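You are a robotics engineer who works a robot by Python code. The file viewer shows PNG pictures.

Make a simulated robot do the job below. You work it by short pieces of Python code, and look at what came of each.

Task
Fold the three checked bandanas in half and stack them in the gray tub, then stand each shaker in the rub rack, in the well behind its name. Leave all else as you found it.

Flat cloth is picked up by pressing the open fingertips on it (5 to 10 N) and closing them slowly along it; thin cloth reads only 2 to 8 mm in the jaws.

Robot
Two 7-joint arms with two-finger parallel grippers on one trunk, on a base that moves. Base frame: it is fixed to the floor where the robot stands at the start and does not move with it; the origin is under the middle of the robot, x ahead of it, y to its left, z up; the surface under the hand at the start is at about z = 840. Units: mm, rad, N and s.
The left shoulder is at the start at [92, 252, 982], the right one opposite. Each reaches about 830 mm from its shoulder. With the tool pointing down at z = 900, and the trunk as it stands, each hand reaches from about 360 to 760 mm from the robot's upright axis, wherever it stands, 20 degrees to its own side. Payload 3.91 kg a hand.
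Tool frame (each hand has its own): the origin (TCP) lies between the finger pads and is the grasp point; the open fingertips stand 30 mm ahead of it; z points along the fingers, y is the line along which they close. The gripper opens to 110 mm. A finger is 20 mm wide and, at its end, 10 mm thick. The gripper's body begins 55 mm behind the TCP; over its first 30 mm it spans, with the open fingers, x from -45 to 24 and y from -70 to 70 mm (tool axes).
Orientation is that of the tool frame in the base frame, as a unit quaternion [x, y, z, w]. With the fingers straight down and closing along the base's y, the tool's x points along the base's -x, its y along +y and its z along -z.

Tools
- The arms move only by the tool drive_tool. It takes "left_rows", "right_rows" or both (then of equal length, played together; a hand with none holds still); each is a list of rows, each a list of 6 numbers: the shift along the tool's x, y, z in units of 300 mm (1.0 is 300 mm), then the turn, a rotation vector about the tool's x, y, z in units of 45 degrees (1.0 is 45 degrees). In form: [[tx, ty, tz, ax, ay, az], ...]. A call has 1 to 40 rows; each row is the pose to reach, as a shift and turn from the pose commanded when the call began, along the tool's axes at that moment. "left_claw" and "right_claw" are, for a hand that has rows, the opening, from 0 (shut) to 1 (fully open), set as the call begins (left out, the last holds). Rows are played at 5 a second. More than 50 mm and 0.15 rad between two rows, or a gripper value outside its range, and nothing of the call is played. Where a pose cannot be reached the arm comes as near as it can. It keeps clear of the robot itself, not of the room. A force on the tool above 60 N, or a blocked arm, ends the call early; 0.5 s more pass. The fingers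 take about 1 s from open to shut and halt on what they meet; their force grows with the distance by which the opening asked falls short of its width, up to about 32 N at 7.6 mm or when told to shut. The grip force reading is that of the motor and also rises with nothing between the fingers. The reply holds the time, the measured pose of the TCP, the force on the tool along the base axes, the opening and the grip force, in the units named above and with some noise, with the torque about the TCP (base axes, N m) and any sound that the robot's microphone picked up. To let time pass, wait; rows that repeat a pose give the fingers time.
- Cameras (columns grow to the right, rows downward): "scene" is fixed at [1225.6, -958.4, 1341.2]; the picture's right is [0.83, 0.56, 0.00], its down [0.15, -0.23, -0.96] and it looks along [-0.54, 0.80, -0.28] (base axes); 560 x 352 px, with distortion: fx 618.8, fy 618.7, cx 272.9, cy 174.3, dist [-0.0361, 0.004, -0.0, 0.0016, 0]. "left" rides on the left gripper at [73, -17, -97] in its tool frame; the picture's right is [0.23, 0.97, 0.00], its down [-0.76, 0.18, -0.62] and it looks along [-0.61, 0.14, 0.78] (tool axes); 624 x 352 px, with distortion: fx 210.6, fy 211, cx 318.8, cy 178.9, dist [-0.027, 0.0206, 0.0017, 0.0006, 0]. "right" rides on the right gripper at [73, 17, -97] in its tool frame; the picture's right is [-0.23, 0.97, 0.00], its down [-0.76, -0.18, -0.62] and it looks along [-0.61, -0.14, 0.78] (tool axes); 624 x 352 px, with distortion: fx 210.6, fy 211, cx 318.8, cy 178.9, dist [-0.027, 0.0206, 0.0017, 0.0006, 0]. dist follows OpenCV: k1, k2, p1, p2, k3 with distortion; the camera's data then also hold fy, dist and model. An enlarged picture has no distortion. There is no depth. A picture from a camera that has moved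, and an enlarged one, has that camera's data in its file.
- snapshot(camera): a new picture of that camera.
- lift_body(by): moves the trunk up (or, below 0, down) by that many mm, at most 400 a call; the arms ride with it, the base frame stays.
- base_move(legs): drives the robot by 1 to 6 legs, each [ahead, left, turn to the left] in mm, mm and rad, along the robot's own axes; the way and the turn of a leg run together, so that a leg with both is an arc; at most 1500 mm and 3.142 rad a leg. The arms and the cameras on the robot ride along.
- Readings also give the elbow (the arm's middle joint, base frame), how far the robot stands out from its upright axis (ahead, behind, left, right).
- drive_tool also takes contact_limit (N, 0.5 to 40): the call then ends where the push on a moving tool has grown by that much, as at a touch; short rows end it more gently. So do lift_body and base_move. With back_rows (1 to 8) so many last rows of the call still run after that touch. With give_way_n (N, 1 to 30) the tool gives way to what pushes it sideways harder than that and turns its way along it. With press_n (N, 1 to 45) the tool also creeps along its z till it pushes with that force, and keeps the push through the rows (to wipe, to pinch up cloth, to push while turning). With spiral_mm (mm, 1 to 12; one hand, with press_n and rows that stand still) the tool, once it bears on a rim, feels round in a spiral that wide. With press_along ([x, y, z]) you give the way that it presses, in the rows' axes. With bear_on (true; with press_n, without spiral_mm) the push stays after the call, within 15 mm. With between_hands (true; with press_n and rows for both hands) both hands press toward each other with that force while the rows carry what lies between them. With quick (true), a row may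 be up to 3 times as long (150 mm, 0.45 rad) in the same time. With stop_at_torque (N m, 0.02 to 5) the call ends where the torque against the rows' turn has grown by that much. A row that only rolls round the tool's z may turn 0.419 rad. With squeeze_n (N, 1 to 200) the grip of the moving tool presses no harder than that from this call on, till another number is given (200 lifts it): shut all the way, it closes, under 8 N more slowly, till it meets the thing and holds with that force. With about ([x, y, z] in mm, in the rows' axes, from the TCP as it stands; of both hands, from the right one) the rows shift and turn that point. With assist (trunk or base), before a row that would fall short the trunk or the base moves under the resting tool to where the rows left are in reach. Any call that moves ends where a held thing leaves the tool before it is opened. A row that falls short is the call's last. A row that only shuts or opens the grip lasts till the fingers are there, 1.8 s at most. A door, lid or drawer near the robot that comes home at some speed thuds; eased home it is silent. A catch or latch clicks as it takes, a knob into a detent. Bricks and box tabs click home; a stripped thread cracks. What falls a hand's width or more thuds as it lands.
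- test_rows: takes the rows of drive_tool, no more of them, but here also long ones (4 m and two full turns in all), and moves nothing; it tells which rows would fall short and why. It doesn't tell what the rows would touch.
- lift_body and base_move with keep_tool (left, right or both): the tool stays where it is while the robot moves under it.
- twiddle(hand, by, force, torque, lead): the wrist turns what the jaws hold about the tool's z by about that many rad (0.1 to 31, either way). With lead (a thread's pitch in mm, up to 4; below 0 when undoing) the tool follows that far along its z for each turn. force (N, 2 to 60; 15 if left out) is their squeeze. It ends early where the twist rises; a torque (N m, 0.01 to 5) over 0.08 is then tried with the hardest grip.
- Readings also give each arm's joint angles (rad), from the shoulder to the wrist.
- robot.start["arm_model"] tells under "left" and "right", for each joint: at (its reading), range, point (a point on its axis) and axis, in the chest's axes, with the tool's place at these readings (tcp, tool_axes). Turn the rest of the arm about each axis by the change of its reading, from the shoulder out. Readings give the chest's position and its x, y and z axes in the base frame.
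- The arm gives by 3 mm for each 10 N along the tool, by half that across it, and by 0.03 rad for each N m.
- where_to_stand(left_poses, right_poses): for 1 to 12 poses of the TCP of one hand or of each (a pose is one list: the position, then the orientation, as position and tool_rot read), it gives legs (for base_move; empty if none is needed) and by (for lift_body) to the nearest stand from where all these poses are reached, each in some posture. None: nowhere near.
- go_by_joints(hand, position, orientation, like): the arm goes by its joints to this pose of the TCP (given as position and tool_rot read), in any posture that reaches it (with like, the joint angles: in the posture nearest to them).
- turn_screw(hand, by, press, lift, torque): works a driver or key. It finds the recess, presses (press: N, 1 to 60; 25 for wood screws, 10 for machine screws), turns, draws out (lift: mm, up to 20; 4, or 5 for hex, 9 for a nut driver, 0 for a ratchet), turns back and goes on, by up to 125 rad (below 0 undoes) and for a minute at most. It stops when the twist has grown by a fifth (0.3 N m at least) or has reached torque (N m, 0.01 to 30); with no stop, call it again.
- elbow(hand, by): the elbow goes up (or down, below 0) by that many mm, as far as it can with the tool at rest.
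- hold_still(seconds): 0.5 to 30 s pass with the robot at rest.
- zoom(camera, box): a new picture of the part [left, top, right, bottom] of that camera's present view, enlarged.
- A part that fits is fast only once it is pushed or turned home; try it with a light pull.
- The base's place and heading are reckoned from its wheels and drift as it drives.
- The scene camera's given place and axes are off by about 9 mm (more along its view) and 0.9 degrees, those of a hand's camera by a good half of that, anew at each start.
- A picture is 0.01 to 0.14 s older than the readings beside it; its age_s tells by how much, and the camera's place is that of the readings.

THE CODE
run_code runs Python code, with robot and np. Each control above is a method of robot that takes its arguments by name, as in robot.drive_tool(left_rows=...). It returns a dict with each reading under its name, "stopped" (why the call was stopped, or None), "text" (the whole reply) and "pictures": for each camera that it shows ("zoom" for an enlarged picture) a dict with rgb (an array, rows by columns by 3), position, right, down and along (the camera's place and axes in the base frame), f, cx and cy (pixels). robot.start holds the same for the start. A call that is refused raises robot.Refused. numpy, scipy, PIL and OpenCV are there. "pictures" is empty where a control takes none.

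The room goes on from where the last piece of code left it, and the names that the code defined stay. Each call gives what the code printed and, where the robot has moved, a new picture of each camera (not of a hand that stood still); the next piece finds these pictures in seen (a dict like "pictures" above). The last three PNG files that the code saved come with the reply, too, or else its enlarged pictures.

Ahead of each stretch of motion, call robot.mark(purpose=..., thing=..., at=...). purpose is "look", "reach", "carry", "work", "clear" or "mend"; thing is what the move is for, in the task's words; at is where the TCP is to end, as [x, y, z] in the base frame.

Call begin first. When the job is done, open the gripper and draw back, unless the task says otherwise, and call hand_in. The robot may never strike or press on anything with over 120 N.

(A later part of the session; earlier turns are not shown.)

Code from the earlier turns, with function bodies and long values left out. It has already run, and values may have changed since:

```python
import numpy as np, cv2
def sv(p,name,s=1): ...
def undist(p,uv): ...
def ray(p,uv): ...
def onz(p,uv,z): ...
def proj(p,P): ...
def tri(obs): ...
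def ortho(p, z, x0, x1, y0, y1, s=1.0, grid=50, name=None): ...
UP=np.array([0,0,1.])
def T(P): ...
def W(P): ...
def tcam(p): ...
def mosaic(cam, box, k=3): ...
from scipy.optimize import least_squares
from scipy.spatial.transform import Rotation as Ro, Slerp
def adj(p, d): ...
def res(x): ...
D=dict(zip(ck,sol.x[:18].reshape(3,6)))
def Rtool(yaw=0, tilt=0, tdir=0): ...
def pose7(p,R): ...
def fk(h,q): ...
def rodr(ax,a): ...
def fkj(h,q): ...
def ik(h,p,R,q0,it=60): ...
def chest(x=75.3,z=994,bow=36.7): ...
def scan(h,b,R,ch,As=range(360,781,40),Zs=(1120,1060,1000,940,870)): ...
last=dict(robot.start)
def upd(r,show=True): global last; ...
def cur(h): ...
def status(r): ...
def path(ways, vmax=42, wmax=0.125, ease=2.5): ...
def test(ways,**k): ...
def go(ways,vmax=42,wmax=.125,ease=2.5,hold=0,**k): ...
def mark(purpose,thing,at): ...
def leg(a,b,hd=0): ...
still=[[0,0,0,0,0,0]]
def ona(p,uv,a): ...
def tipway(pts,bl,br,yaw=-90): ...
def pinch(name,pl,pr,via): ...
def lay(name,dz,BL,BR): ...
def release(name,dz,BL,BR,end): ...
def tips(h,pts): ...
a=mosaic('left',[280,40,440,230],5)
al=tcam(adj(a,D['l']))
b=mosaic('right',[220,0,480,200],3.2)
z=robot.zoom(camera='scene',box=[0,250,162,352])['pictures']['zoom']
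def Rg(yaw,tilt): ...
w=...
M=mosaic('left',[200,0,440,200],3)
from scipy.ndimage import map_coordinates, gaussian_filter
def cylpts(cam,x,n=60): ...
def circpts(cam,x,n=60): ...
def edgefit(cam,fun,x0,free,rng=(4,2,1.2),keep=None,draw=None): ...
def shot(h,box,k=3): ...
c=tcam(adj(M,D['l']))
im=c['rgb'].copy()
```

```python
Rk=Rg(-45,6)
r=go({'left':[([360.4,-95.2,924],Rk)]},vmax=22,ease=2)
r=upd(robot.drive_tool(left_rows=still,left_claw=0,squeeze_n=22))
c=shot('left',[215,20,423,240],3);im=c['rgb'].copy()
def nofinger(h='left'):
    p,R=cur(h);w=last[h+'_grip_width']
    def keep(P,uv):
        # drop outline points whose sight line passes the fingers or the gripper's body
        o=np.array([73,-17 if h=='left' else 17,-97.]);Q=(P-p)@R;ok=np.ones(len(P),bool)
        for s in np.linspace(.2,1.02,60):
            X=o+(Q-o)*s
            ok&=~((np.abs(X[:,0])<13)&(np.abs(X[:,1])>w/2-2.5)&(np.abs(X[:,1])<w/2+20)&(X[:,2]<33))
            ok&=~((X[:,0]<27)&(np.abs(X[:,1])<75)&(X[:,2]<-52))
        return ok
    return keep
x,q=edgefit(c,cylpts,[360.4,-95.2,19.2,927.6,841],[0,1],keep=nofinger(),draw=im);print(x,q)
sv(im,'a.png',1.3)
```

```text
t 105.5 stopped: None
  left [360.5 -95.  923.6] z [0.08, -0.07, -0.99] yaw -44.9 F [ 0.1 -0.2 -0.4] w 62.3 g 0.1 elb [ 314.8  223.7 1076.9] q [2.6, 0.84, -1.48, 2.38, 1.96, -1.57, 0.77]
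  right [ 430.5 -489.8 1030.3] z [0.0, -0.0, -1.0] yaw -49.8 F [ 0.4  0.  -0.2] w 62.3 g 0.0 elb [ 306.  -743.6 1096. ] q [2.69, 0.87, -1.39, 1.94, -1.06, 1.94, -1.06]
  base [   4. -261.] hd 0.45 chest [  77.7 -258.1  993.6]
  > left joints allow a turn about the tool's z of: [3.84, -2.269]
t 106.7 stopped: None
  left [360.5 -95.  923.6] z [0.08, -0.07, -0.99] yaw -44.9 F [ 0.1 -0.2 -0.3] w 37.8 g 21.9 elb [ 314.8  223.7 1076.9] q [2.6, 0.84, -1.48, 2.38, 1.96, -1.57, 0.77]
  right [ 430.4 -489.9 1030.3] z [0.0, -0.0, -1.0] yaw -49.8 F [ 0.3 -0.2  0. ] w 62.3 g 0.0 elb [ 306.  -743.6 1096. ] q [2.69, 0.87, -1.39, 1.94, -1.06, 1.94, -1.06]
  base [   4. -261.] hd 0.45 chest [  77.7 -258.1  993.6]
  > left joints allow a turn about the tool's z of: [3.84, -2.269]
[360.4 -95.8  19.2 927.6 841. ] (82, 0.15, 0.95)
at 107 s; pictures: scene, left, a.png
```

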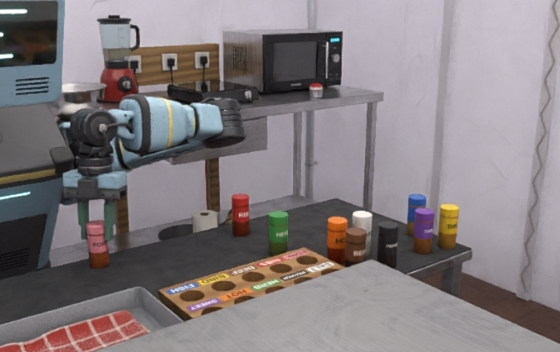

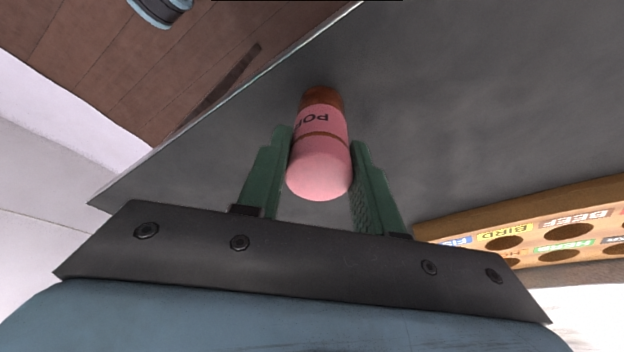

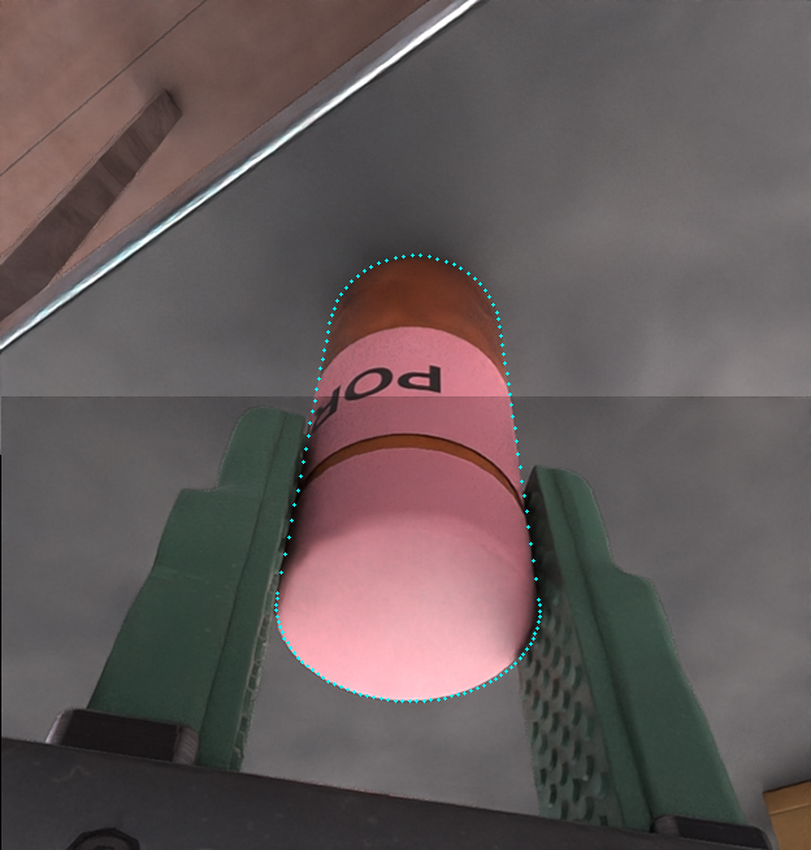

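```python
SH=dict(RIBS=(383,224),HERB=(524,221),HOT=(624,293),BEEF=(689,281),SALT=(626,358),PEPPER=(703,354),FISH=(618,536),SWEET=(691,474),BIRD=(705,536))
WL={n:(639+72*(i//5),212-62*(i%5)) for i,n in enumerate('PORK RIBS BEEF BIRD FISH SALT PEPPER HERB HOT SWEET'.split())}
q0=np.array([2.55,.3,-1.55,1.2,1.6,-1.55,.8])
def ok(a,b,z,yaw,tl,a0,b0):
    c,C=chest(a0+75.3);c[1]=b0
    q,n,_=ik('left',C.T@(np.array([a,b,z])-c),C.T@Rg(yaw,tl),q0);return n<1 and q[3]>.35,q
for a0,b0 in ((0,0),(0,30),(0,60),(20,30)):
    print('stand',a0,b0)
    for n in WL:
        s=''
        for tl in (6,15,22,28):
            rr=[]
            for P in ([SH[n]] if n in SH else [])+[WL[n]]:
                yaw=np.degrees(np.arctan2(P[1]-b0-252,P[0]-a0-92))
                rr.append(''.join('+' if ok(P[0],P[1],z,yaw,tl,a0,b0)[0] else '-' for z in (924,970,1025)))
            s+='  %d:%s'%(tl,'/'.join(rr))
        print('  %-7s'%n,s)
```

```text
stand 0 0
  PORK      6:+++  15:+++  22:+++  28:+++
  RIBS      6:+++/+++  15:+++/+++  22:-++/+++  28:--+/+++
  BEEF      6:+++/+++  15:+++/+++  22:+++/+++  28:+++/+++
  BIRD      6:---/+++  15:+--/+++  22:++-/+++  28:+++/+++
  FISH      6:+++/++-  15:+++/+++  22:+++/+++  28:+++/+++
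  SALT      6:+++/++-  15:+++/+++  22:+++/+++  28:+++/+++
  PEPPER    6:++-/++-  15:+++/+++  22:+++/+++  28:+++/+++
  HERB      6:+++/+--  15:+++/+++  22:+++/+++  28:+++/+++
  HOT       6:+++/---  15:+++/++-  22:+++/+++  28:+++/+++
  SWEET     6:+--/---  15:+++/---  22:+++/++-  28:+++/+++
stand 0 30
  PORK      6:+++  15:+++  22:+++  28:+++
  RIBS      6:+++/+++  15:+++/+++  22:-++/+++  28:--+/+++
  BEEF      6:+++/+++  15:+++/+++  22:+++/+++  28:+++/+++
  BIRD      6:---/+++  15:++-/+++  22:+++/+++  28:+++/+++
  FISH      6:+++/++-  15:+++/+++  22:+++/+++  28:+++/+++
  SALT      6:+++/++-  15:+++/+++  22:+++/+++  28:+++/+++
  PEPPER    6:+++/++-  15:+++/+++  22:+++/+++  28:+++/+++
  HERB      6:+++/---  15:+++/++-  22:+++/+++  28:+++/+++
  HOT       6:+++/---  15:+++/+--  22:+++/+++  28:+++/+++
  SWEET     6:++-/---  15:+++/---  22:+++/+--  28:+++/++-
stand 0 60
  PORK      6:+++  15:+++  22:+++  28:+++
  RIBS      6:+++/+++  15:+++/+++  22:-++/+++  28:-++/+++
  BEEF      6:+++/+++  15:+++/+++  22:+++/+++  28:+++/+++
  BIRD      6:---/++-  15:++-/+++  22:+++/+++  28:+++/+++
  FISH      6:+++/---  15:+++/++-  22:+++/+++  28:+++/+++
  SALT      6:+++/++-  15:+++/+++  22:+++/+++  28:+++/+++
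  PEPPER    6:+++/+--  15:+++/+++  22:+++/+++  28:+++/+++
  HERB      6:+++/---  15:+++/++-  22:+++/+++  28:+++/+++
  HOT       6:+++/---  15:+++/---  22:+++/++-  28:+++/+++
  SWEET     6:++-/---  15:+++/---  22:+++/---  28:+++/++-
stand 20 30
  PORK      6:+++  15:+++  22:+++  28:+++
  RIBS      6:+++/+++  15:-++/+++  22:-++/+++  28:--+/+++
  BEEF      6:+++/+++  15:+++/+++  22:+++/+++  28:+++/+++
  BIRD      6:+--/+++  15:+++/+++  22:+++/+++  28:+++/+++
  FISH      6:+++/+++  15:+++/+++  22:+++/+++  28:+++/+++
  SALT      6:+++/+++  15:+++/+++  22:+++/+++  28:+++/+++
  PEPPER    6:+++/+++  15:+++/+++  22:+++/+++  28:+++/+++
  HERB      6:+++/++-  15:+++/+++  22:+++/+++  28:+++/+++
  HOT       6:+++/---  15:+++/++-  22:+++/+++  28:+++/+++
  SWEET     6:+++/---  15:+++/---  22:+++/++-  28:+++/+++
at 107 s; pictures: none, as the robot has not moved
```

```python
def hold_info(x):
    p,R=cur('left');return dict(bot=R.T@(np.array([x[0],x[1],840.])-p),ax=R.T@UP)
H=hold_info(x);print(H)
mark('carry','PORK shaker',[639,212,928])
r=go({'left':[([365,-95,965],Rg(-42,6)),([470,-65,1028],Rg(-15,6))]},vmax=34)
r=upd(robot.base_move(legs=[leg(10,10)]))
c=shot('left',[0,0,624,250],2.4);sv(c,'a.png')
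ortho(c,869,560,780,-120,300,2.6,grid=25,name='b.png');
```

```text
{'bot': array([ 8.1, -0.9, 83.2]), 'ax': array([-0.1,  0. , -1. ])}
t 108.8 stopped: None
  left [ 470.1  -64.6 1027.6] z [0.1, -0.03, -0.99] yaw -14.7 F [-0.2 -0.4 -1.1] w 37.8 g 20.9 elb [ 315.5  200.6 1119.1] q [2.75, 0.75, -1.52, 1.86, 2.0, -1.78, 0.9]
  right [ 430.4 -489.8 1030.3] z [0.0, -0.0, -1.0] yaw -49.8 F [ 0.2 -0.3  0.1] w 62.3 g 0.1 elb [ 306.  -743.6 1096. ] q [2.69, 0.87, -1.39, 1.94, -1.06, 1.94, -1.06]
  base [   4. -261.] hd 0.45 chest [  77.6 -258.1  993.8]
  > left joints allow a turn about the tool's z of: [3.84, -2.094]
t 111.7 stopped: None
  left [ 478.6  197.  1027.9] z [0.1, -0.03, -0.99] yaw -15.7 F [-0.2 -0.3 -0.7] w 37.8 g 20.7 elb [ 329.   464.8 1119.1] q [2.75, 0.75, -1.52, 1.86, 2.0, -1.78, 0.9]
  right [ 432.8 -227.7 1030.6] z [0.0, -0.0, -1.0] yaw -50.7 F [-0.3 -0.1  0. ] w 62.3 g 0.0 elb [ 304.5 -479.2 1096.1] q [2.69, 0.87, -1.39, 1.94, -1.06, 1.94, -1.06]
  base [8.  9.4] hd -0.47 chest [ 83.4   9.3 993.7]
at 112 s; pictures: scene, right, left, a.png, b.png
```

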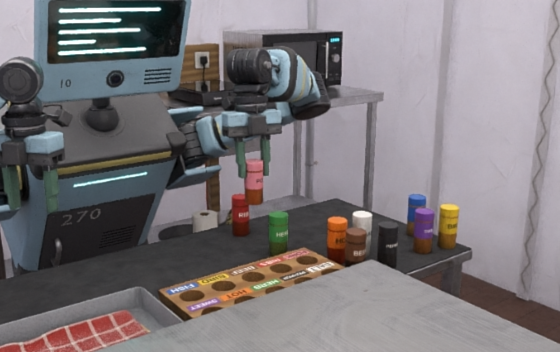

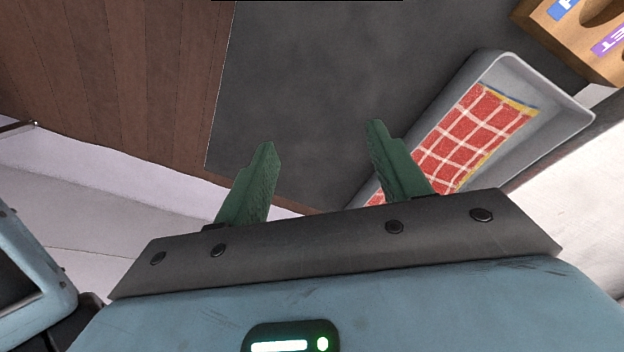

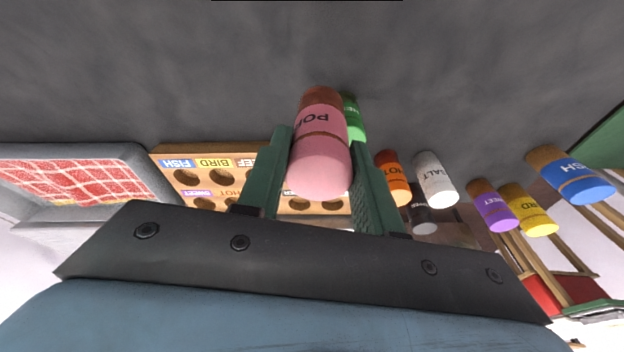

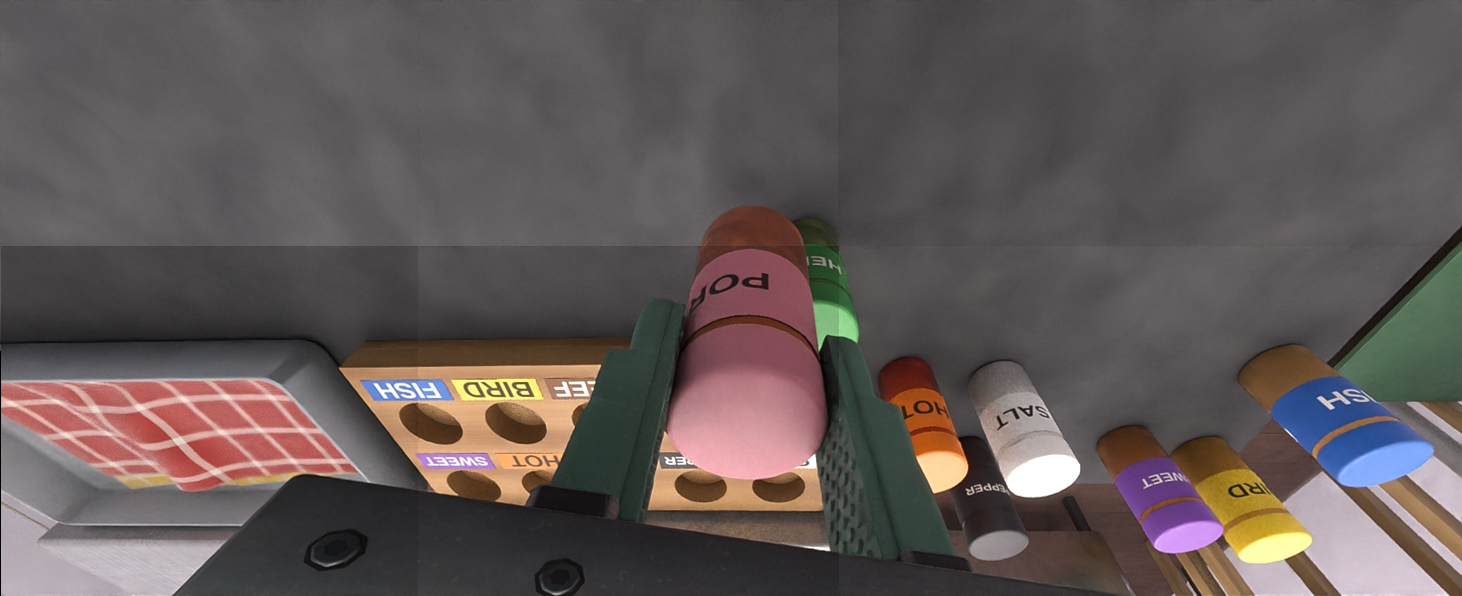

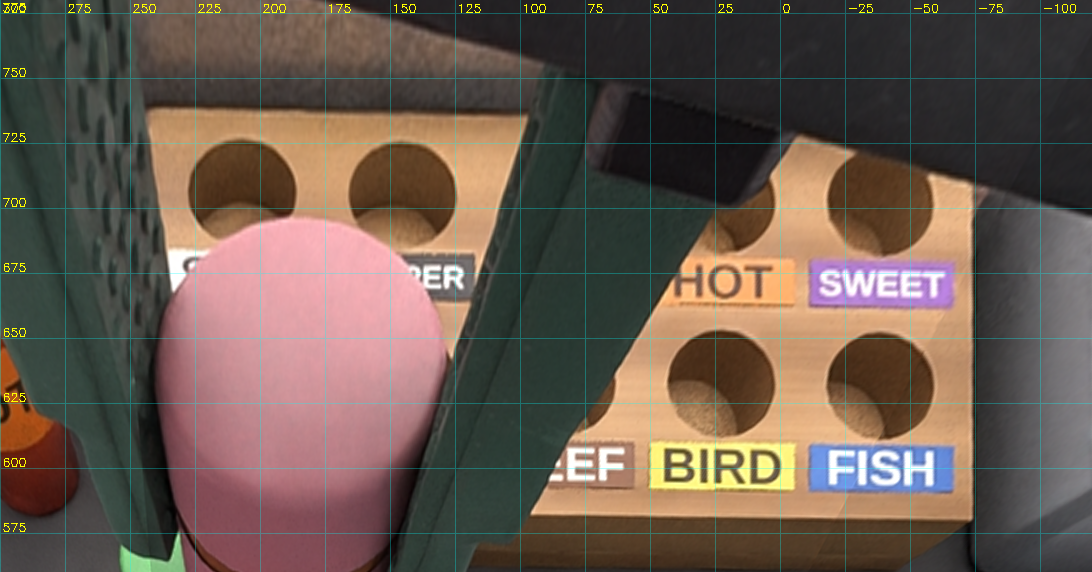

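```python
def tcp_for(H,a,b,zb,yaw):
    # pose that stands the held shaker upright with its foot at (a,b,zb)
    R=Rg(yaw,np.degrees(np.arctan2(-H['ax'][0],-H['ax'][2])))
    v=R@H['ax'];R=Ro.from_rotvec(np.cross(v,UP)).as_matrix()@R
    return np.array([a,b,zb])-R@H['bot'],R
r=go({'left':[tcp_for(H,585,205,941,-8),tcp_for(H,628,207,915,-6),tcp_for(H,634.5,207,890,-5)]},vmax=34)
c=shot('left',[60,0,480,230],3);sv(c,'a.png')
ortho(c,869,560,780,-80,300,2.8,grid=25,name='b.png');
```

```text
t 113.8 stopped: None
  left [634.5 208.2 973.3] z [0.11, -0.0, -0.99] yaw -5.1 F [ 0.4  0.  -0.7] w 37.5 g 20.8 elb [ 383.7  402.4 1092. ] q [2.59, 0.53, -1.64, 1.3, 1.78, -1.69, 0.7]
  right [ 433.1 -227.1 1030.3] z [0.0, -0.0, -1.0] yaw -50.7 F [-0.1 -0.   0.2] w 62.3 g 0.1 elb [ 304.1 -478.4 1096. ] q [2.69, 0.87, -1.39, 1.94, -1.06, 1.94, -1.06]
  base [8.1 9.6] hd -0.47 chest [ 83.8   9.6 993.9]
  > left joints allow a turn about the tool's z of: [3.665, -2.269]
at 114 s; pictures: scene, left, a.png, b.png
```

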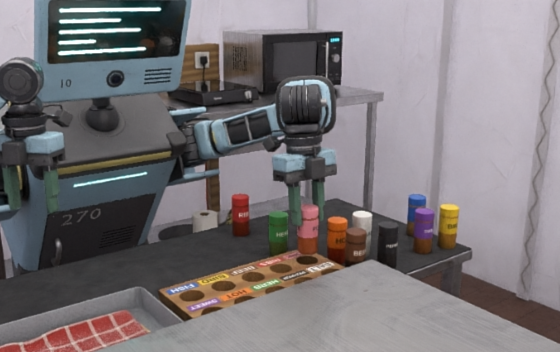

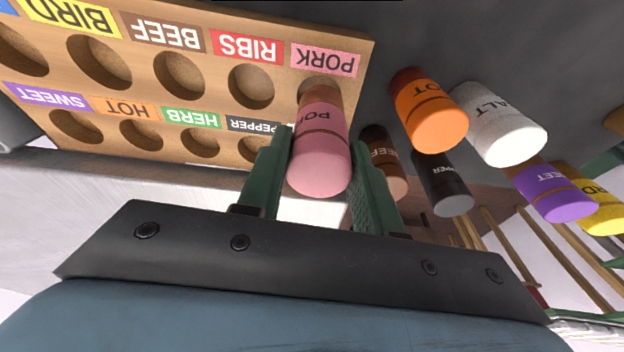

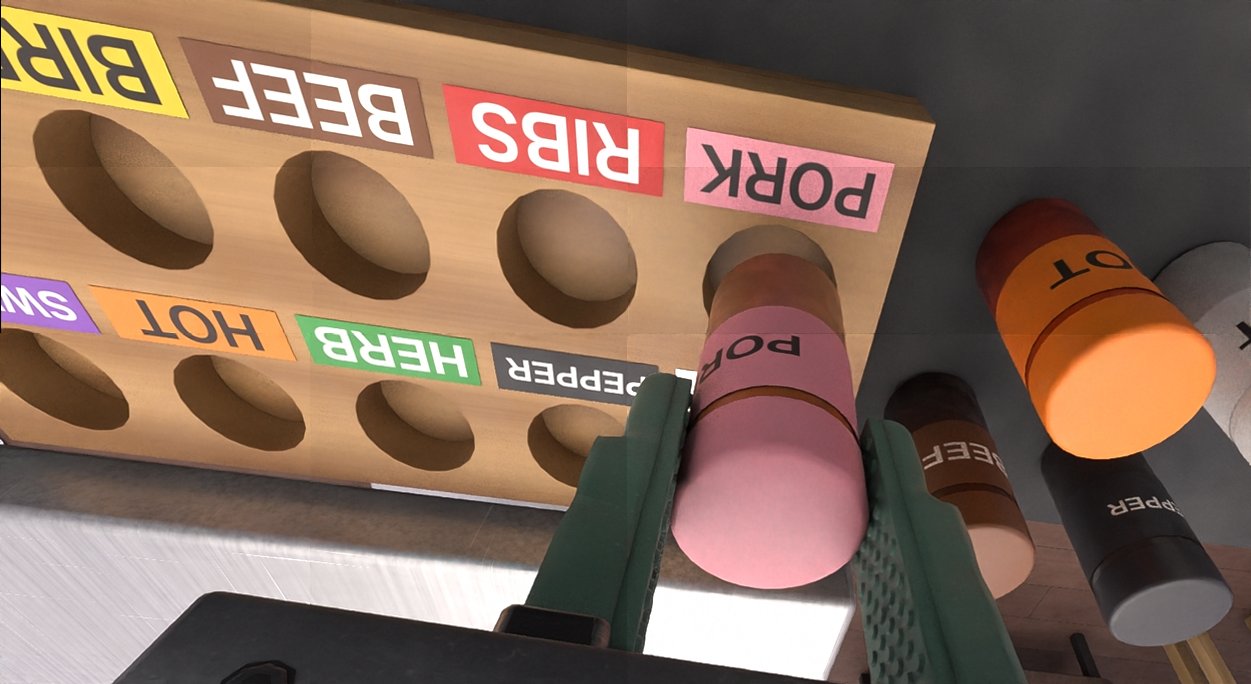

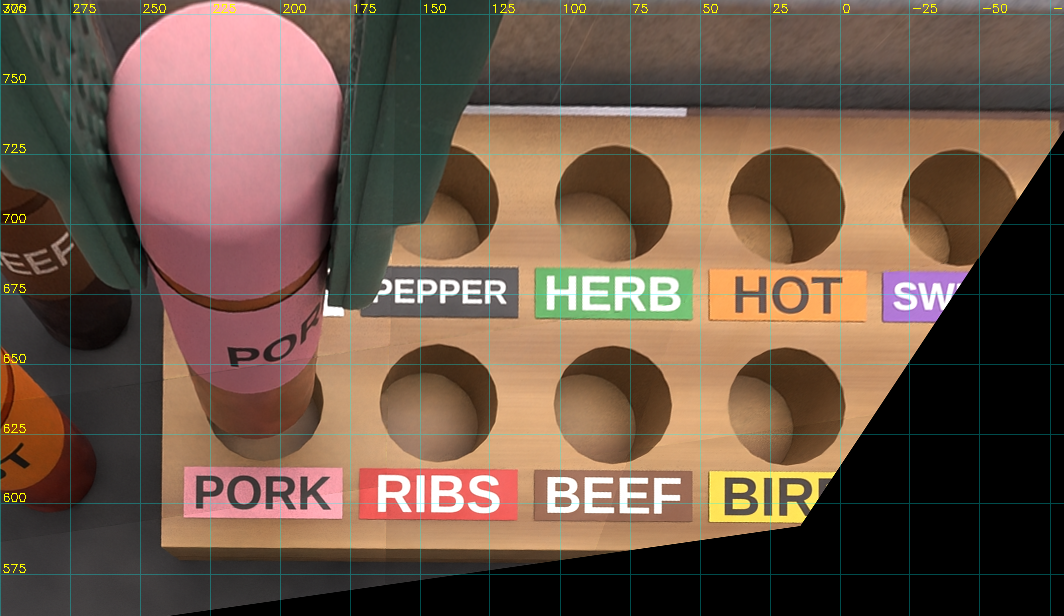

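```python
def heldpts(cam,x):
    # x: foot a,b, radius, height, foot z, lean toward a, lean toward b (mm at the top)
    P=cylpts(cam,[x[0],x[1],x[2],x[4]+x[3],x[4]+1]);u=(P[:,2]-x[4])/x[3]
    P[:,0]+=u*x[5];P[:,1]+=u*x[6];return P
def fit_held(c,H,draw=None):
    p,R=cur('left');bt=p+R@H['bot'];ax=R@H['ax']*87.6
    return edgefit(c,heldpts,[bt[0],bt[1],19.2,87.6,bt[2],ax[0],ax[1]],[0,1,5,6],rng=(2.5,1.5,1),keep=nofinger(),draw=draw)
def behind(c,cyls):
    # keeps outline points that no upright cylinder (a,b,zfoot) hides
    o=c['position']
    def keep(P,uv):
        ok=np.ones(len(P),bool)
        for a,b,zb in cyls:
            for z in np.linspace(zb,zb+88,30):
                t=(z-o[2])/(P[:,2]-o[2]);X=o+(P-o)*t[:,None]
                ok&=~((np.hypot(X[:,0]-a,X[:,1]-b)<21.5)&(t<1)&(t>0))
        return ok
    return keep
im=c['rgb'].copy()
xh,q=fit_held(c,H,im);print('held',xh,q)
k1=behind(c,[(xh[0],xh[1],xh[4])]);k2=nofinger();kk=lambda P,uv:k1(P,uv)&k2(P,uv)
for n,(a,b) in WL.items():
    if n in('SALT','FISH'):continue
    x,q=edgefit(c,circpts,[a-3,b-7,20.8,869],[0,1]+([2] if n!='PORK' else []),keep=kk,draw=im);print(n,x,q)
sv(im,'a.png')
```

```text
held [634.3 207.5  19.2  87.6 889.7   0.9   2. ] (82, 0.22, 0.66)
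PORK [636.1 205.6  20.8 869. ] (26, 0.11, 1.0)
RIBS [636.  143.3  21.  869. ] (60, 0.03, 1.0)
BEEF [635.4  81.1  21.  869. ] (60, 0.02, 1.0)
BIRD [634.8  19.1  21.  869. ] (60, 0.09, 1.0)
PEPPER [707.6 142.6  20.6 869. ] (23, 0.04, 1.0)
HERB [707.1  80.9  20.9 869. ] (60, 0.07, 1.0)
HOT [706.5  19.   20.8 869. ] (60, 0.09, 1.0)
SWEET [705.9 -42.5  20.7 869. ] (46, 0.08, 1.0)
at 114 s; pictures: a.png
```

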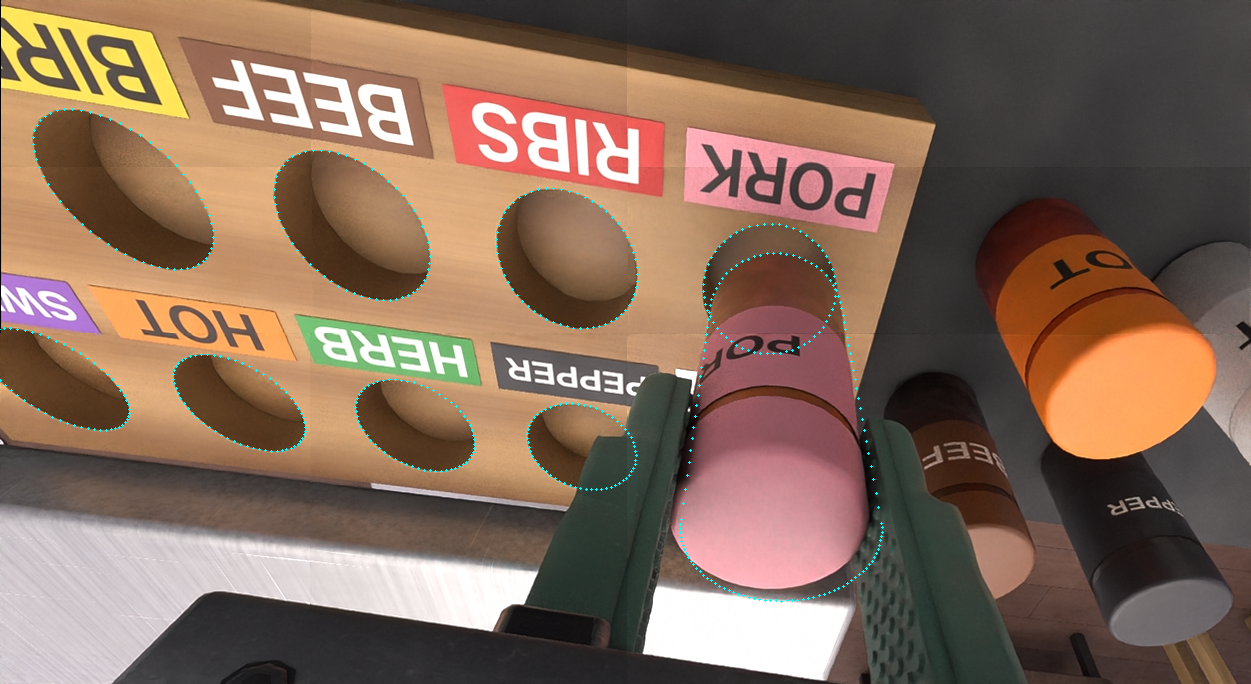

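```python
def fit_held(c,H,draw=None):
    p,R=cur('left');bt=p+R@H['bot'];ax=R@H['ax']*87.6
    nf=nofinger();best=None
    def keep(P,uv):
        Q=(P-p)@R
        return nf(P,uv)|((Q[:,2]<5)&(np.abs(Q[:,1])<14))
    x,q=edgefit(c,heldpts,[bt[0],bt[1],19.1,87.6,bt[2],ax[0],ax[1]],[0,1,5],rng=(3,1.5,1),keep=keep,draw=draw)
    return x,q
im=c['rgb'].copy();xh,q=fit_held(c,H,im);print(xh,q);p,R=cur('left');print(p+R@H['bot'],R@H['ax']*87.6)
sv(im[200:650,600:950],'a.png',2)
```

```text
[634.2 207.4  19.1  87.6 889.7  -2.7  -0.3] (82, 0.11, 0.94)
[635.7 207.9 889.7] [-0.6 -0.3 87.6]
at 114 s; pictures: a.png
```

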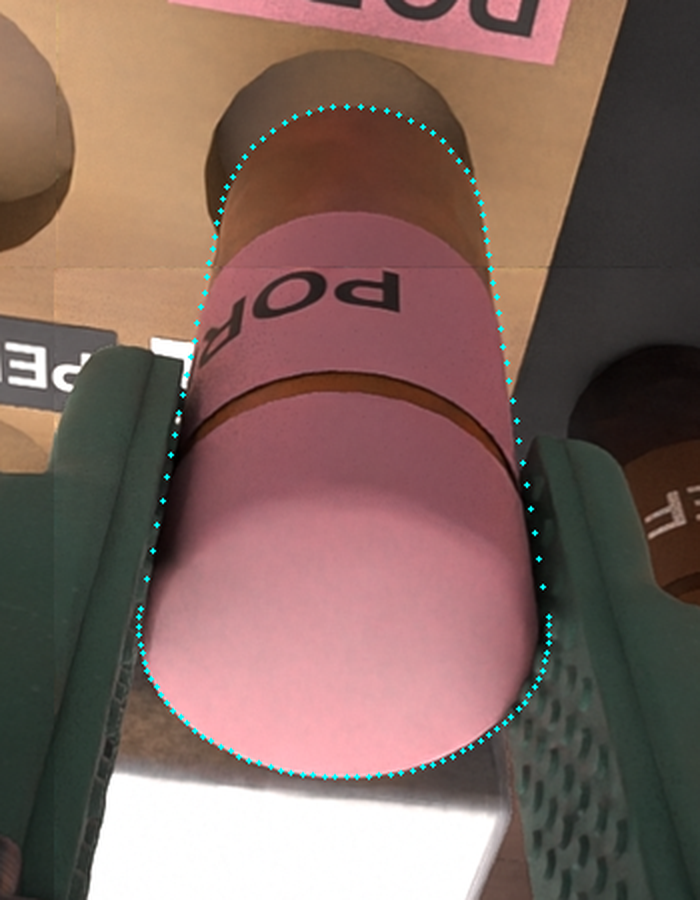

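```python
def fit_held(c,H,draw=None,free=(0,1,4)):
    p,R=cur('left');bt=p+R@H['bot'];ax=R@H['ax']*87.6
    nf=nofinger()
    def keep(P,uv):
        Q=(P-p)@R
        return nf(P,uv)|((Q[:,2]<8)&(np.abs(Q[:,1])<17))
    return edgefit(c,heldpts,[bt[0],bt[1],19.2,87.6,bt[2],ax[0],ax[1]],list(free),rng=(3,2,1.5,1),keep=keep,draw=draw)
im=c['rgb'].copy();xh,q=fit_held(c,H,im);print(xh,q);print(fit_held(c,H,None,(0,1,4,5)))
sv(im[200:650,600:950],'a.png',2)
```

```text
[635.2 207.6  19.2  87.6 887.1  -0.6  -0.3] (90, 0.08, 0.97)
(array([635.5, 207.8,  19.2,  87.6, 886.3,   0.1,  -0.3]), (89, 0.06, 0.97))
at 114 s; pictures: a.png
```

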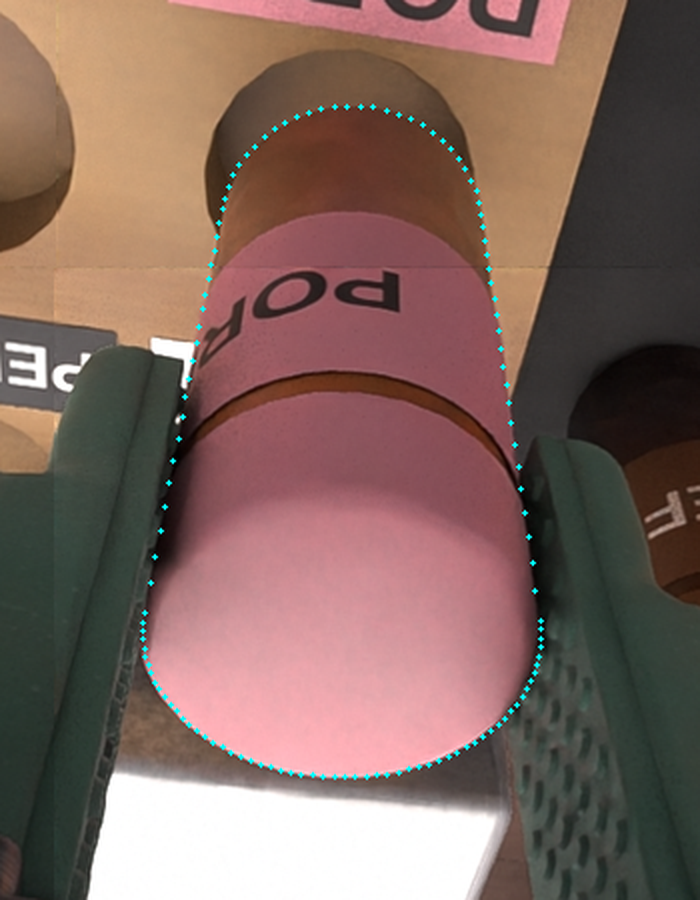

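```python
def insert(xh,well,zend=842):
    p,R=cur('left');d=np.array([well[0]-xh[0],well[1]-xh[1],0])
    w=[(p+d+[0,0,875-xh[4]],R),(p+d+[0,0,zend-xh[4]],R)]
    r=go({'left':w},vmax=9,ease=1.2,contact_limit=7)
    print('foot z now',xh[4]+cur('left')[0][2]-p[2]);return r
r=insert(xh,(636.1,205.6))
z=robot.zoom(camera='scene',box=[250,200,370,275])['pictures']['zoom'];sv(z,'c.png',1.5)
```

```text
t 116.3 stopped: stopped in row 7 (left hand): the force on the tool changed by as much as was asked; the commanded pose now lies on the row's line, as far along as the tool got
  left [634.9 206.3 936.4] z [0.11, -0.0, -0.99] yaw -5.1 F [ 0.4 -0.8  0.2] w 37.5 g 20.4 elb [ 387.7  409.1 1073. ] q [2.53, 0.56, -1.64, 1.36, 1.74, -1.64, 0.73]
  right [ 433.  -227.2 1030.3] z [0.0, -0.0, -1.0] yaw -50.7 F [-0.1 -0.3  0.4] w 62.3 g 0.0 elb [ 304.6 -479.2 1095.7] q [2.69, 0.87, -1.39, 1.94, -1.06, 1.94, -1.06]
  base [8.2 9.6] hd -0.47 chest [ 83.7   9.6 993.9]
  > left joints allow a turn about the tool's z of: [3.665, -2.269]
  > stopped in row 7 (left hand): the force on the tool changed by as much as was asked; the commanded pose now lies on the row's line, as far along as the tool got
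foot z now 850.1572634007155
at 116 s; pictures: scene, left, c.png
```

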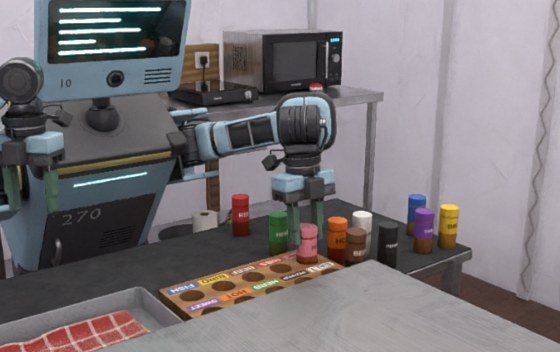

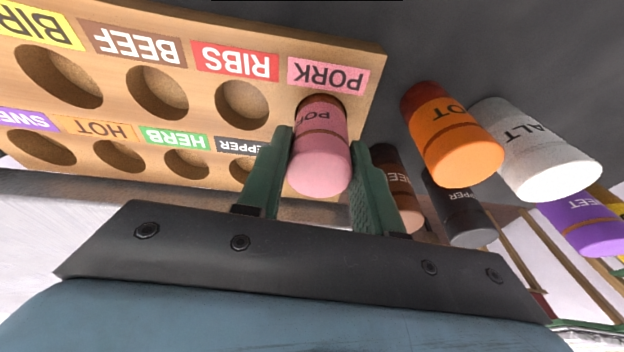

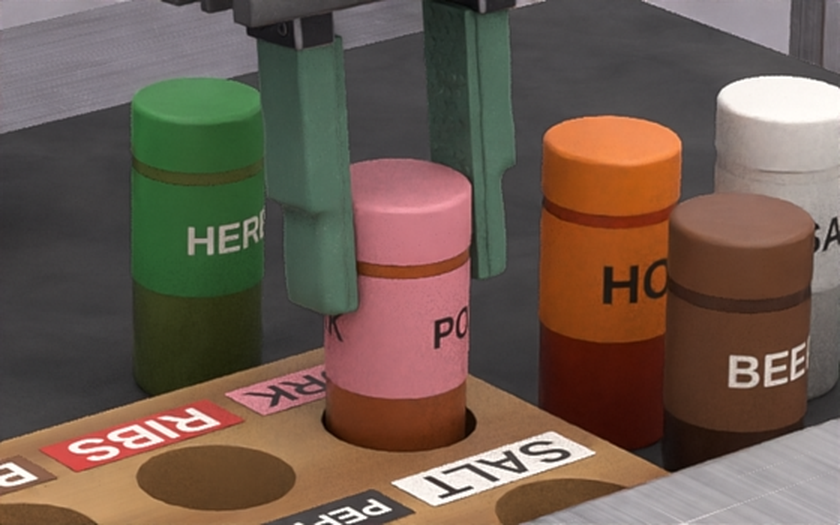

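```python
OPEN=50/110
SH={n:(a+1,b-.5) for n,(a,b) in SH.items()}
WL={n:(636.4-.5*(i%5)+71.7*(i//5),205.3-62*(i%5)) for i,n in enumerate('PORK RIBS BEEF BIRD FISH SALT PEPPER HERB HOT SWEET'.split())}
def yawfor(P): return float(np.degrees(np.arctan2(P[1]-262,P[0]-100)))
def letgo(prev):
    p,R=cur('left');mark('clear',prev+' shaker',p+[0,0,55])
    return p,R
def next_hover(prev,n,tl,yaw=None,zh=982):
    p,R=cur('left');yaw=yawfor(SH[n]) if yaw is None else yaw
    mark('clear',prev+' shaker',p)
    r=upd(robot.drive_tool(left_rows=still,left_claw=OPEN),False)
    if abs(r['left_grip_width']-50)>3: print('opening',r['left_grip_width'])
    mark('reach',n+' shaker',[SH[n][0],SH[n][1],920])
    tg=np.array([SH[n][0],SH[n][1],zh]);R1=Rg(yaw,tl)
    sl=Slerp([0,1],Ro.from_matrix([R,R1]))
    m1=p+(tg-p)*.2;m1[2]=992;m2=p+(tg-p)*.75;m2[2]=995
    w=[(np.r_[p[:2],972],R),(m1,sl(.25).as_matrix()),(m2,sl(.8).as_matrix()),(tg,R1)]
    r=go({'left':w},vmax=42,ease=2.5)
    return measure(n)
def measure(n):
    global cM
    c=cM=shot('left',[215,10,423,200],3);im=c['rgb'].copy()
    x,q=edgefit(c,cylpts,[SH[n][0],SH[n][1],19.2,927.6,841],[0,1],rng=(5,3,1.5,1),keep=nofinger(),draw=im)
    print(n,x,q,'was',SH[n]);sv(im,'a.png',1.3);return x
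x=next_hover('PORK','RIBS',10,-8)
```

```text
t 119.4 stopped: None
  left [384.4 223.3 982.4] z [0.17, -0.02, -0.99] yaw -7.8 F [ 0.  -0.1 -0.3] w 49.6 g 0.0 elb [ 288.2  517.2 1088.9] q [2.72, 0.97, -1.41, 2.31, 2.01, -1.74, 1.27]
  right [ 433.1 -227.1 1030.4] z [0.0, -0.0, -1.0] yaw -50.7 F [0.1 0.4 0.1] w 62.3 g 0.2 elb [ 305.  -478.  1096.1] q [2.69, 0.87, -1.39, 1.94, -1.06, 1.94, -1.06]
  base [8.1 9.6] hd -0.47 chest [ 83.7   9.7 993.5]
  > left joints allow a turn about the tool's z of: [4.363, -1.745]
RIBS [383.  226.4  19.2 927.6 841. ] (130, 0.14, 0.84) was (384, 223.5)
at 119 s; pictures: scene, left, a.png
```

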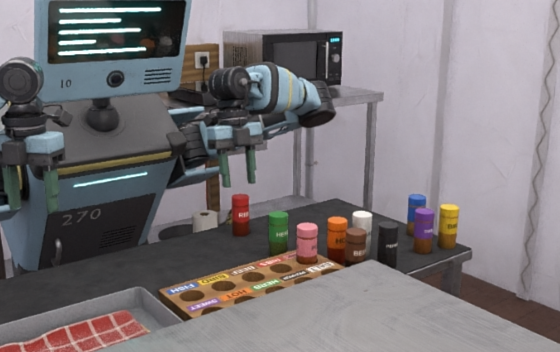

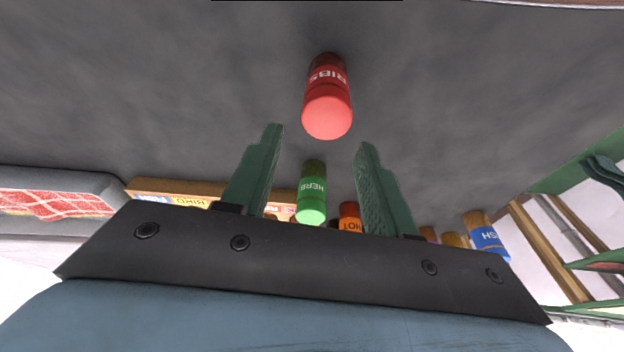

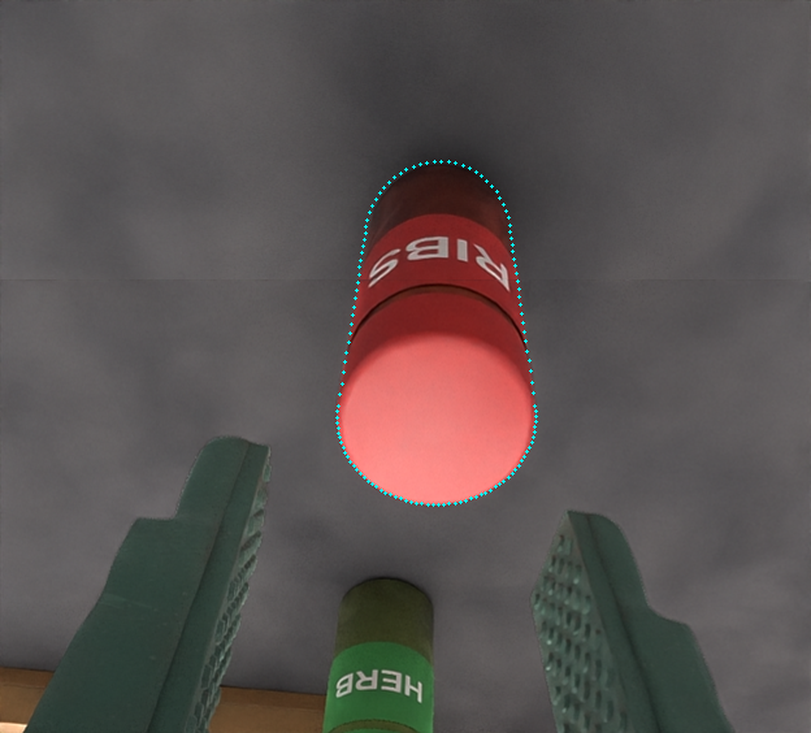

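```python
PLACED=['PORK']
def grasp(n,x,zg=920):
    global H
    p,R=cur('left');tl=np.degrees(np.arccos(-R[2,2]));yaw=np.degrees(np.arctan2(-R[0,1],R[1,1]));Rk=Rg(yaw,tl)
    r=go({'left':[([x[0],x[1],958],Rk),([x[0],x[1],zg],Rk)]},vmax=22,ease=1.8)
    if r['stopped']: return False
    r=upd(robot.drive_tool(left_rows=still,left_claw=0,squeeze_n=30),False)
    print('grip',r['left_grip_width'],r['left_gripper_force'],T(r['left_wrist_force']))
    c=shot('left',[215,30,423,240],3);p,R=cur('left')
    xx,q=fit_held(c,dict(bot=R.T@(np.array([x[0],x[1],840])-p),ax=R.T@UP),free=(0,1));print('gripped at',xx,q)
    H=hold_info(xx if q[2]>.6 else x);print(H['bot'])
    return 35<r['left_grip_width']<40
def carry(n,zc=950,yaw1=None,via=None):
    p,R=cur('left');f0=p+R@H['bot'];yaw0=np.degrees(np.arctan2(-R[0,1],R[1,1]));a,b=WL[n]
    yaw1=yawfor((a,b)) if yaw1 is None else yaw1
    d=np.array([a,b])-f0[:2];L=np.linalg.norm(d);u=d/L
    mark('carry',n+' shaker',[a,b,930])
    pts=via or [(f0[0],f0[1],zc-32,0),(*(f0[:2]+u*min(30,L*.25)),zc,.1),(*(np.array([a,b])-u*min(30,L*.25)),zc,.9),(a,b,zc-22,1)]
    w=[tcp_for(H,A_,B_,Z_,yaw0+(yaw1-yaw0)*s) for A_,B_,Z_,s in pts]+[tcp_for(H,a,b,890,yaw1)]
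    rows=path({'left':w},vmax=38,ease=2.5);t=robot.test_rows(**rows)['text']
    if 'every row is in reach' not in t: print(t);return None
    r=upd(robot.drive_tool(**rows))
    return aim(n)
def aim(n):
    global cM
    c=cM=shot('left',[140,0,500,230],3);im=c['rgb'].copy()
    xh,q=fit_held(c,H,im);p,R=cur('left');print('held',xh,q,'expected',p+R@H['bot'])
    cyl=[(xh[0],xh[1],xh[4])]+[(*WL[k],850) for k in PLACED]
    k1=behind(c,cyl);k2=nofinger();kk=lambda P,uv:k1(P,uv)&k2(P,uv);out=None
    for k,(a,b) in WL.items():
        if k in PLACED or np.hypot(a-WL[n][0],b-WL[n][1])>100: continue
        P=circpts(c,[a,b,20.9,869])
        if kk(P,None).sum()<10: continue
        x,q=edgefit(c,circpts,[a,b,20.9,869],[0,1],rng=(3,2,1),keep=kk,draw=im);print(' ',k,x[:2],'off',x[:2]-[a,b],q)
        if k==n: out=x
    sv(im,'a.png');return xh,out
if grasp('RIBS',x): xh,xw=carry('RIBS',945)
```

```text
t 120.8 stopped: None
  left [383.5 225.9 920.3] z [0.17, -0.03, -0.99] yaw -7.9 F [-0.2 -0.1  0.1] w 49.6 g 0.0 elb [ 287.5  528.8 1057. ] q [2.58, 1.02, -1.47, 2.43, 1.86, -1.64, 1.3]
  right [ 433.1 -227.2 1030.4] z [0.0, -0.0, -1.0] yaw -50.7 F [-0.   0.3  0.3] w 62.3 g 0.1 elb [ 305.  -478.  1096.1] q [2.69, 0.87, -1.39, 1.94, -1.06, 1.94, -1.06]
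  base [8.1 9.6] hd -0.47 chest [ 83.8   9.5 993.5]
  > left joints allow a turn about the tool's z of: [4.363, -1.745]
grip 37.8 31.5 [-0.2  0.2 -0.2]
gripped at [383.7 226.   19.2  87.6 840.   -0.   -0. ] (84, 0.15, 0.82)
[13.5  0.3 79. ]
t 124.9 stopped: None
  left [635.6 142.9 969.2] z [0.17, -0.04, -0.99] yaw -12.4 F [ 0.1 -0.1 -1. ] w 37.8 g 31.6 elb [ 401.2  370.4 1082. ] q [2.53, 0.43, -1.55, 1.32, 1.7, -1.66, 0.69]
  right [ 433.2 -227.1 1030.4] z [0.0, -0.0, -1.0] yaw -50.7 F [ 0.1 -0.3  0.3] w 62.3 g 0.0 elb [ 305.  -478.  1096.1] q [2.69, 0.87, -1.39, 1.94, -1.06, 1.94, -1.06]
  base [8.1 9.6] hd -0.47 chest [ 83.7   9.6 993.5]
  > left joints allow a turn about the tool's z of: [3.665, -2.269]
held [636.5 142.9  19.2  87.6 888.4   0.   -0.4] (85, 0.14, 0.79) expected [635.8 143.2 889.1]
  RIBS [635.9 144.3] off [-0.  1.] (29, 0.09, 1.0)
  BEEF [635.5  82. ] off [0.1 0.7] (60, 0.08, 1.0)
at 125 s; pictures: scene, left, a.png
```

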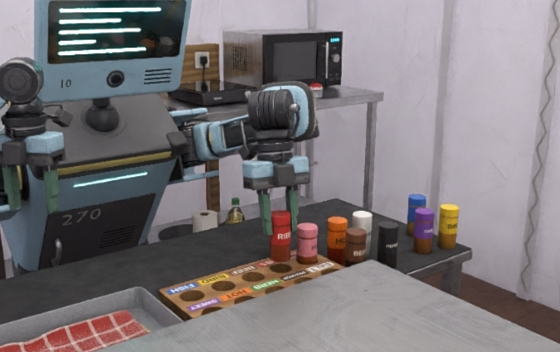

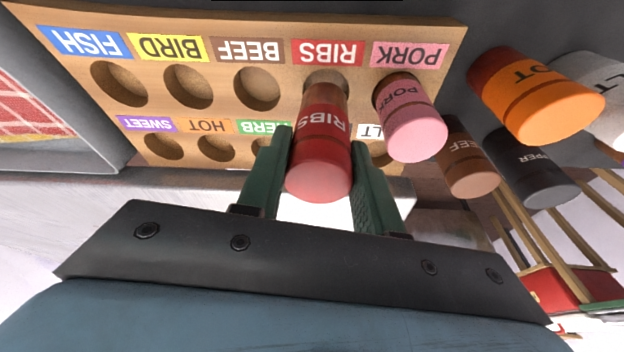

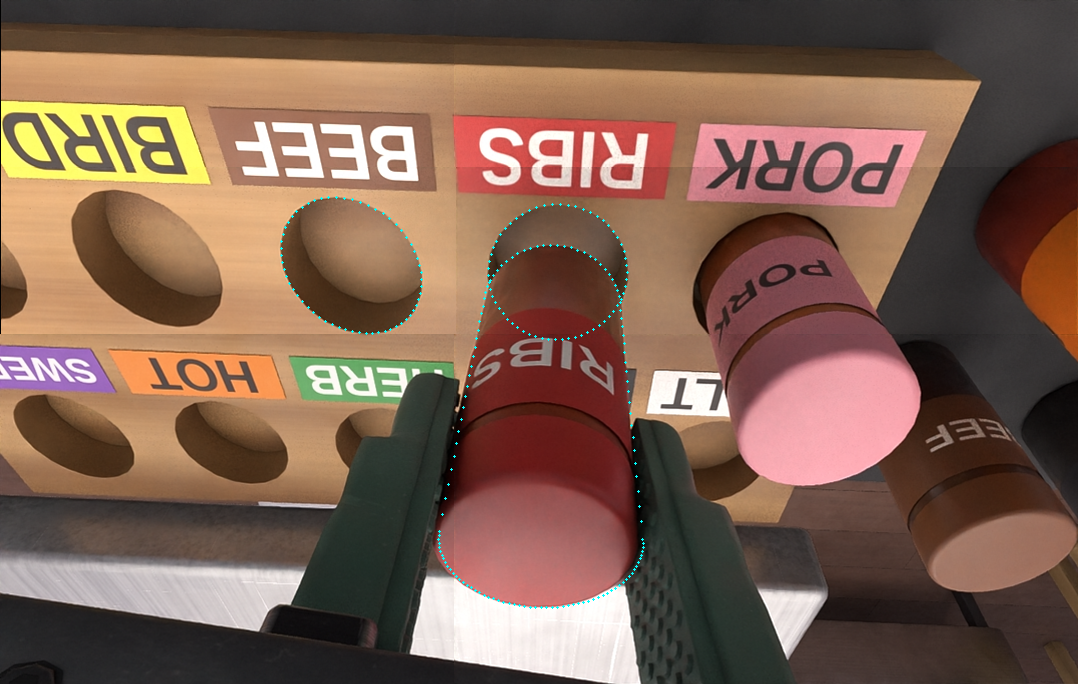

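```python
def seat(n,xh,xw):
    p,R=cur('left');d=np.array([xw[0]-xh[0],xw[1]-xh[1],0])
    w=[(p+d+[0,0,875-xh[4]],R),(p+d+[0,0,846.5-xh[4]],R)]
    r=upd(robot.drive_tool(**path({'left':w},vmax=9,ease=1.2),contact_limit=7),False)
    zf=xh[4]+cur('left')[0][2]-p[2];print(n,'foot z %.1f'%zf,'F',T(r['left_wrist_force']),'stopped',bool(r['stopped']))
    if zf<853: PLACED.append(n);return True
    return False
if seat('RIBS',xh,xw): x=next_hover('RIBS','HERB',23)
```

```text
RIBS foot z 849.8 F [0.6 0.1 3. ] stopped False
t 129.5 stopped: None
  left [525.7 220.9 982.5] z [0.39, -0.04, -0.92] yaw -6.1 F [ 0.3 -0.4 -0.3] w 49.9 g 0.1 elb [ 320.2  495.7 1077. ] q [2.62, 0.87, -1.5, 2.02, 1.62, -1.6, 1.05]
  right [ 433.  -227.2 1030.2] z [0.0, -0.0, -1.0] yaw -50.7 F [-0.2 -0.2 -0.1] w 62.3 g 0.0 elb [ 304.5 -479.2 1095.9] q [2.69, 0.87, -1.39, 1.94, -1.06, 1.94, -1.06]
  base [8.2 9.6] hd -0.47 chest [ 83.5   9.6 994.7]
  > left joints allow a turn about the tool's z of: [4.014, -1.92]
HERB [525.  221.3  19.2 927.6 841. ] (130, 0.28, 0.73) was (525, 220.5)
at 130 s; pictures: scene, left, a.png
```

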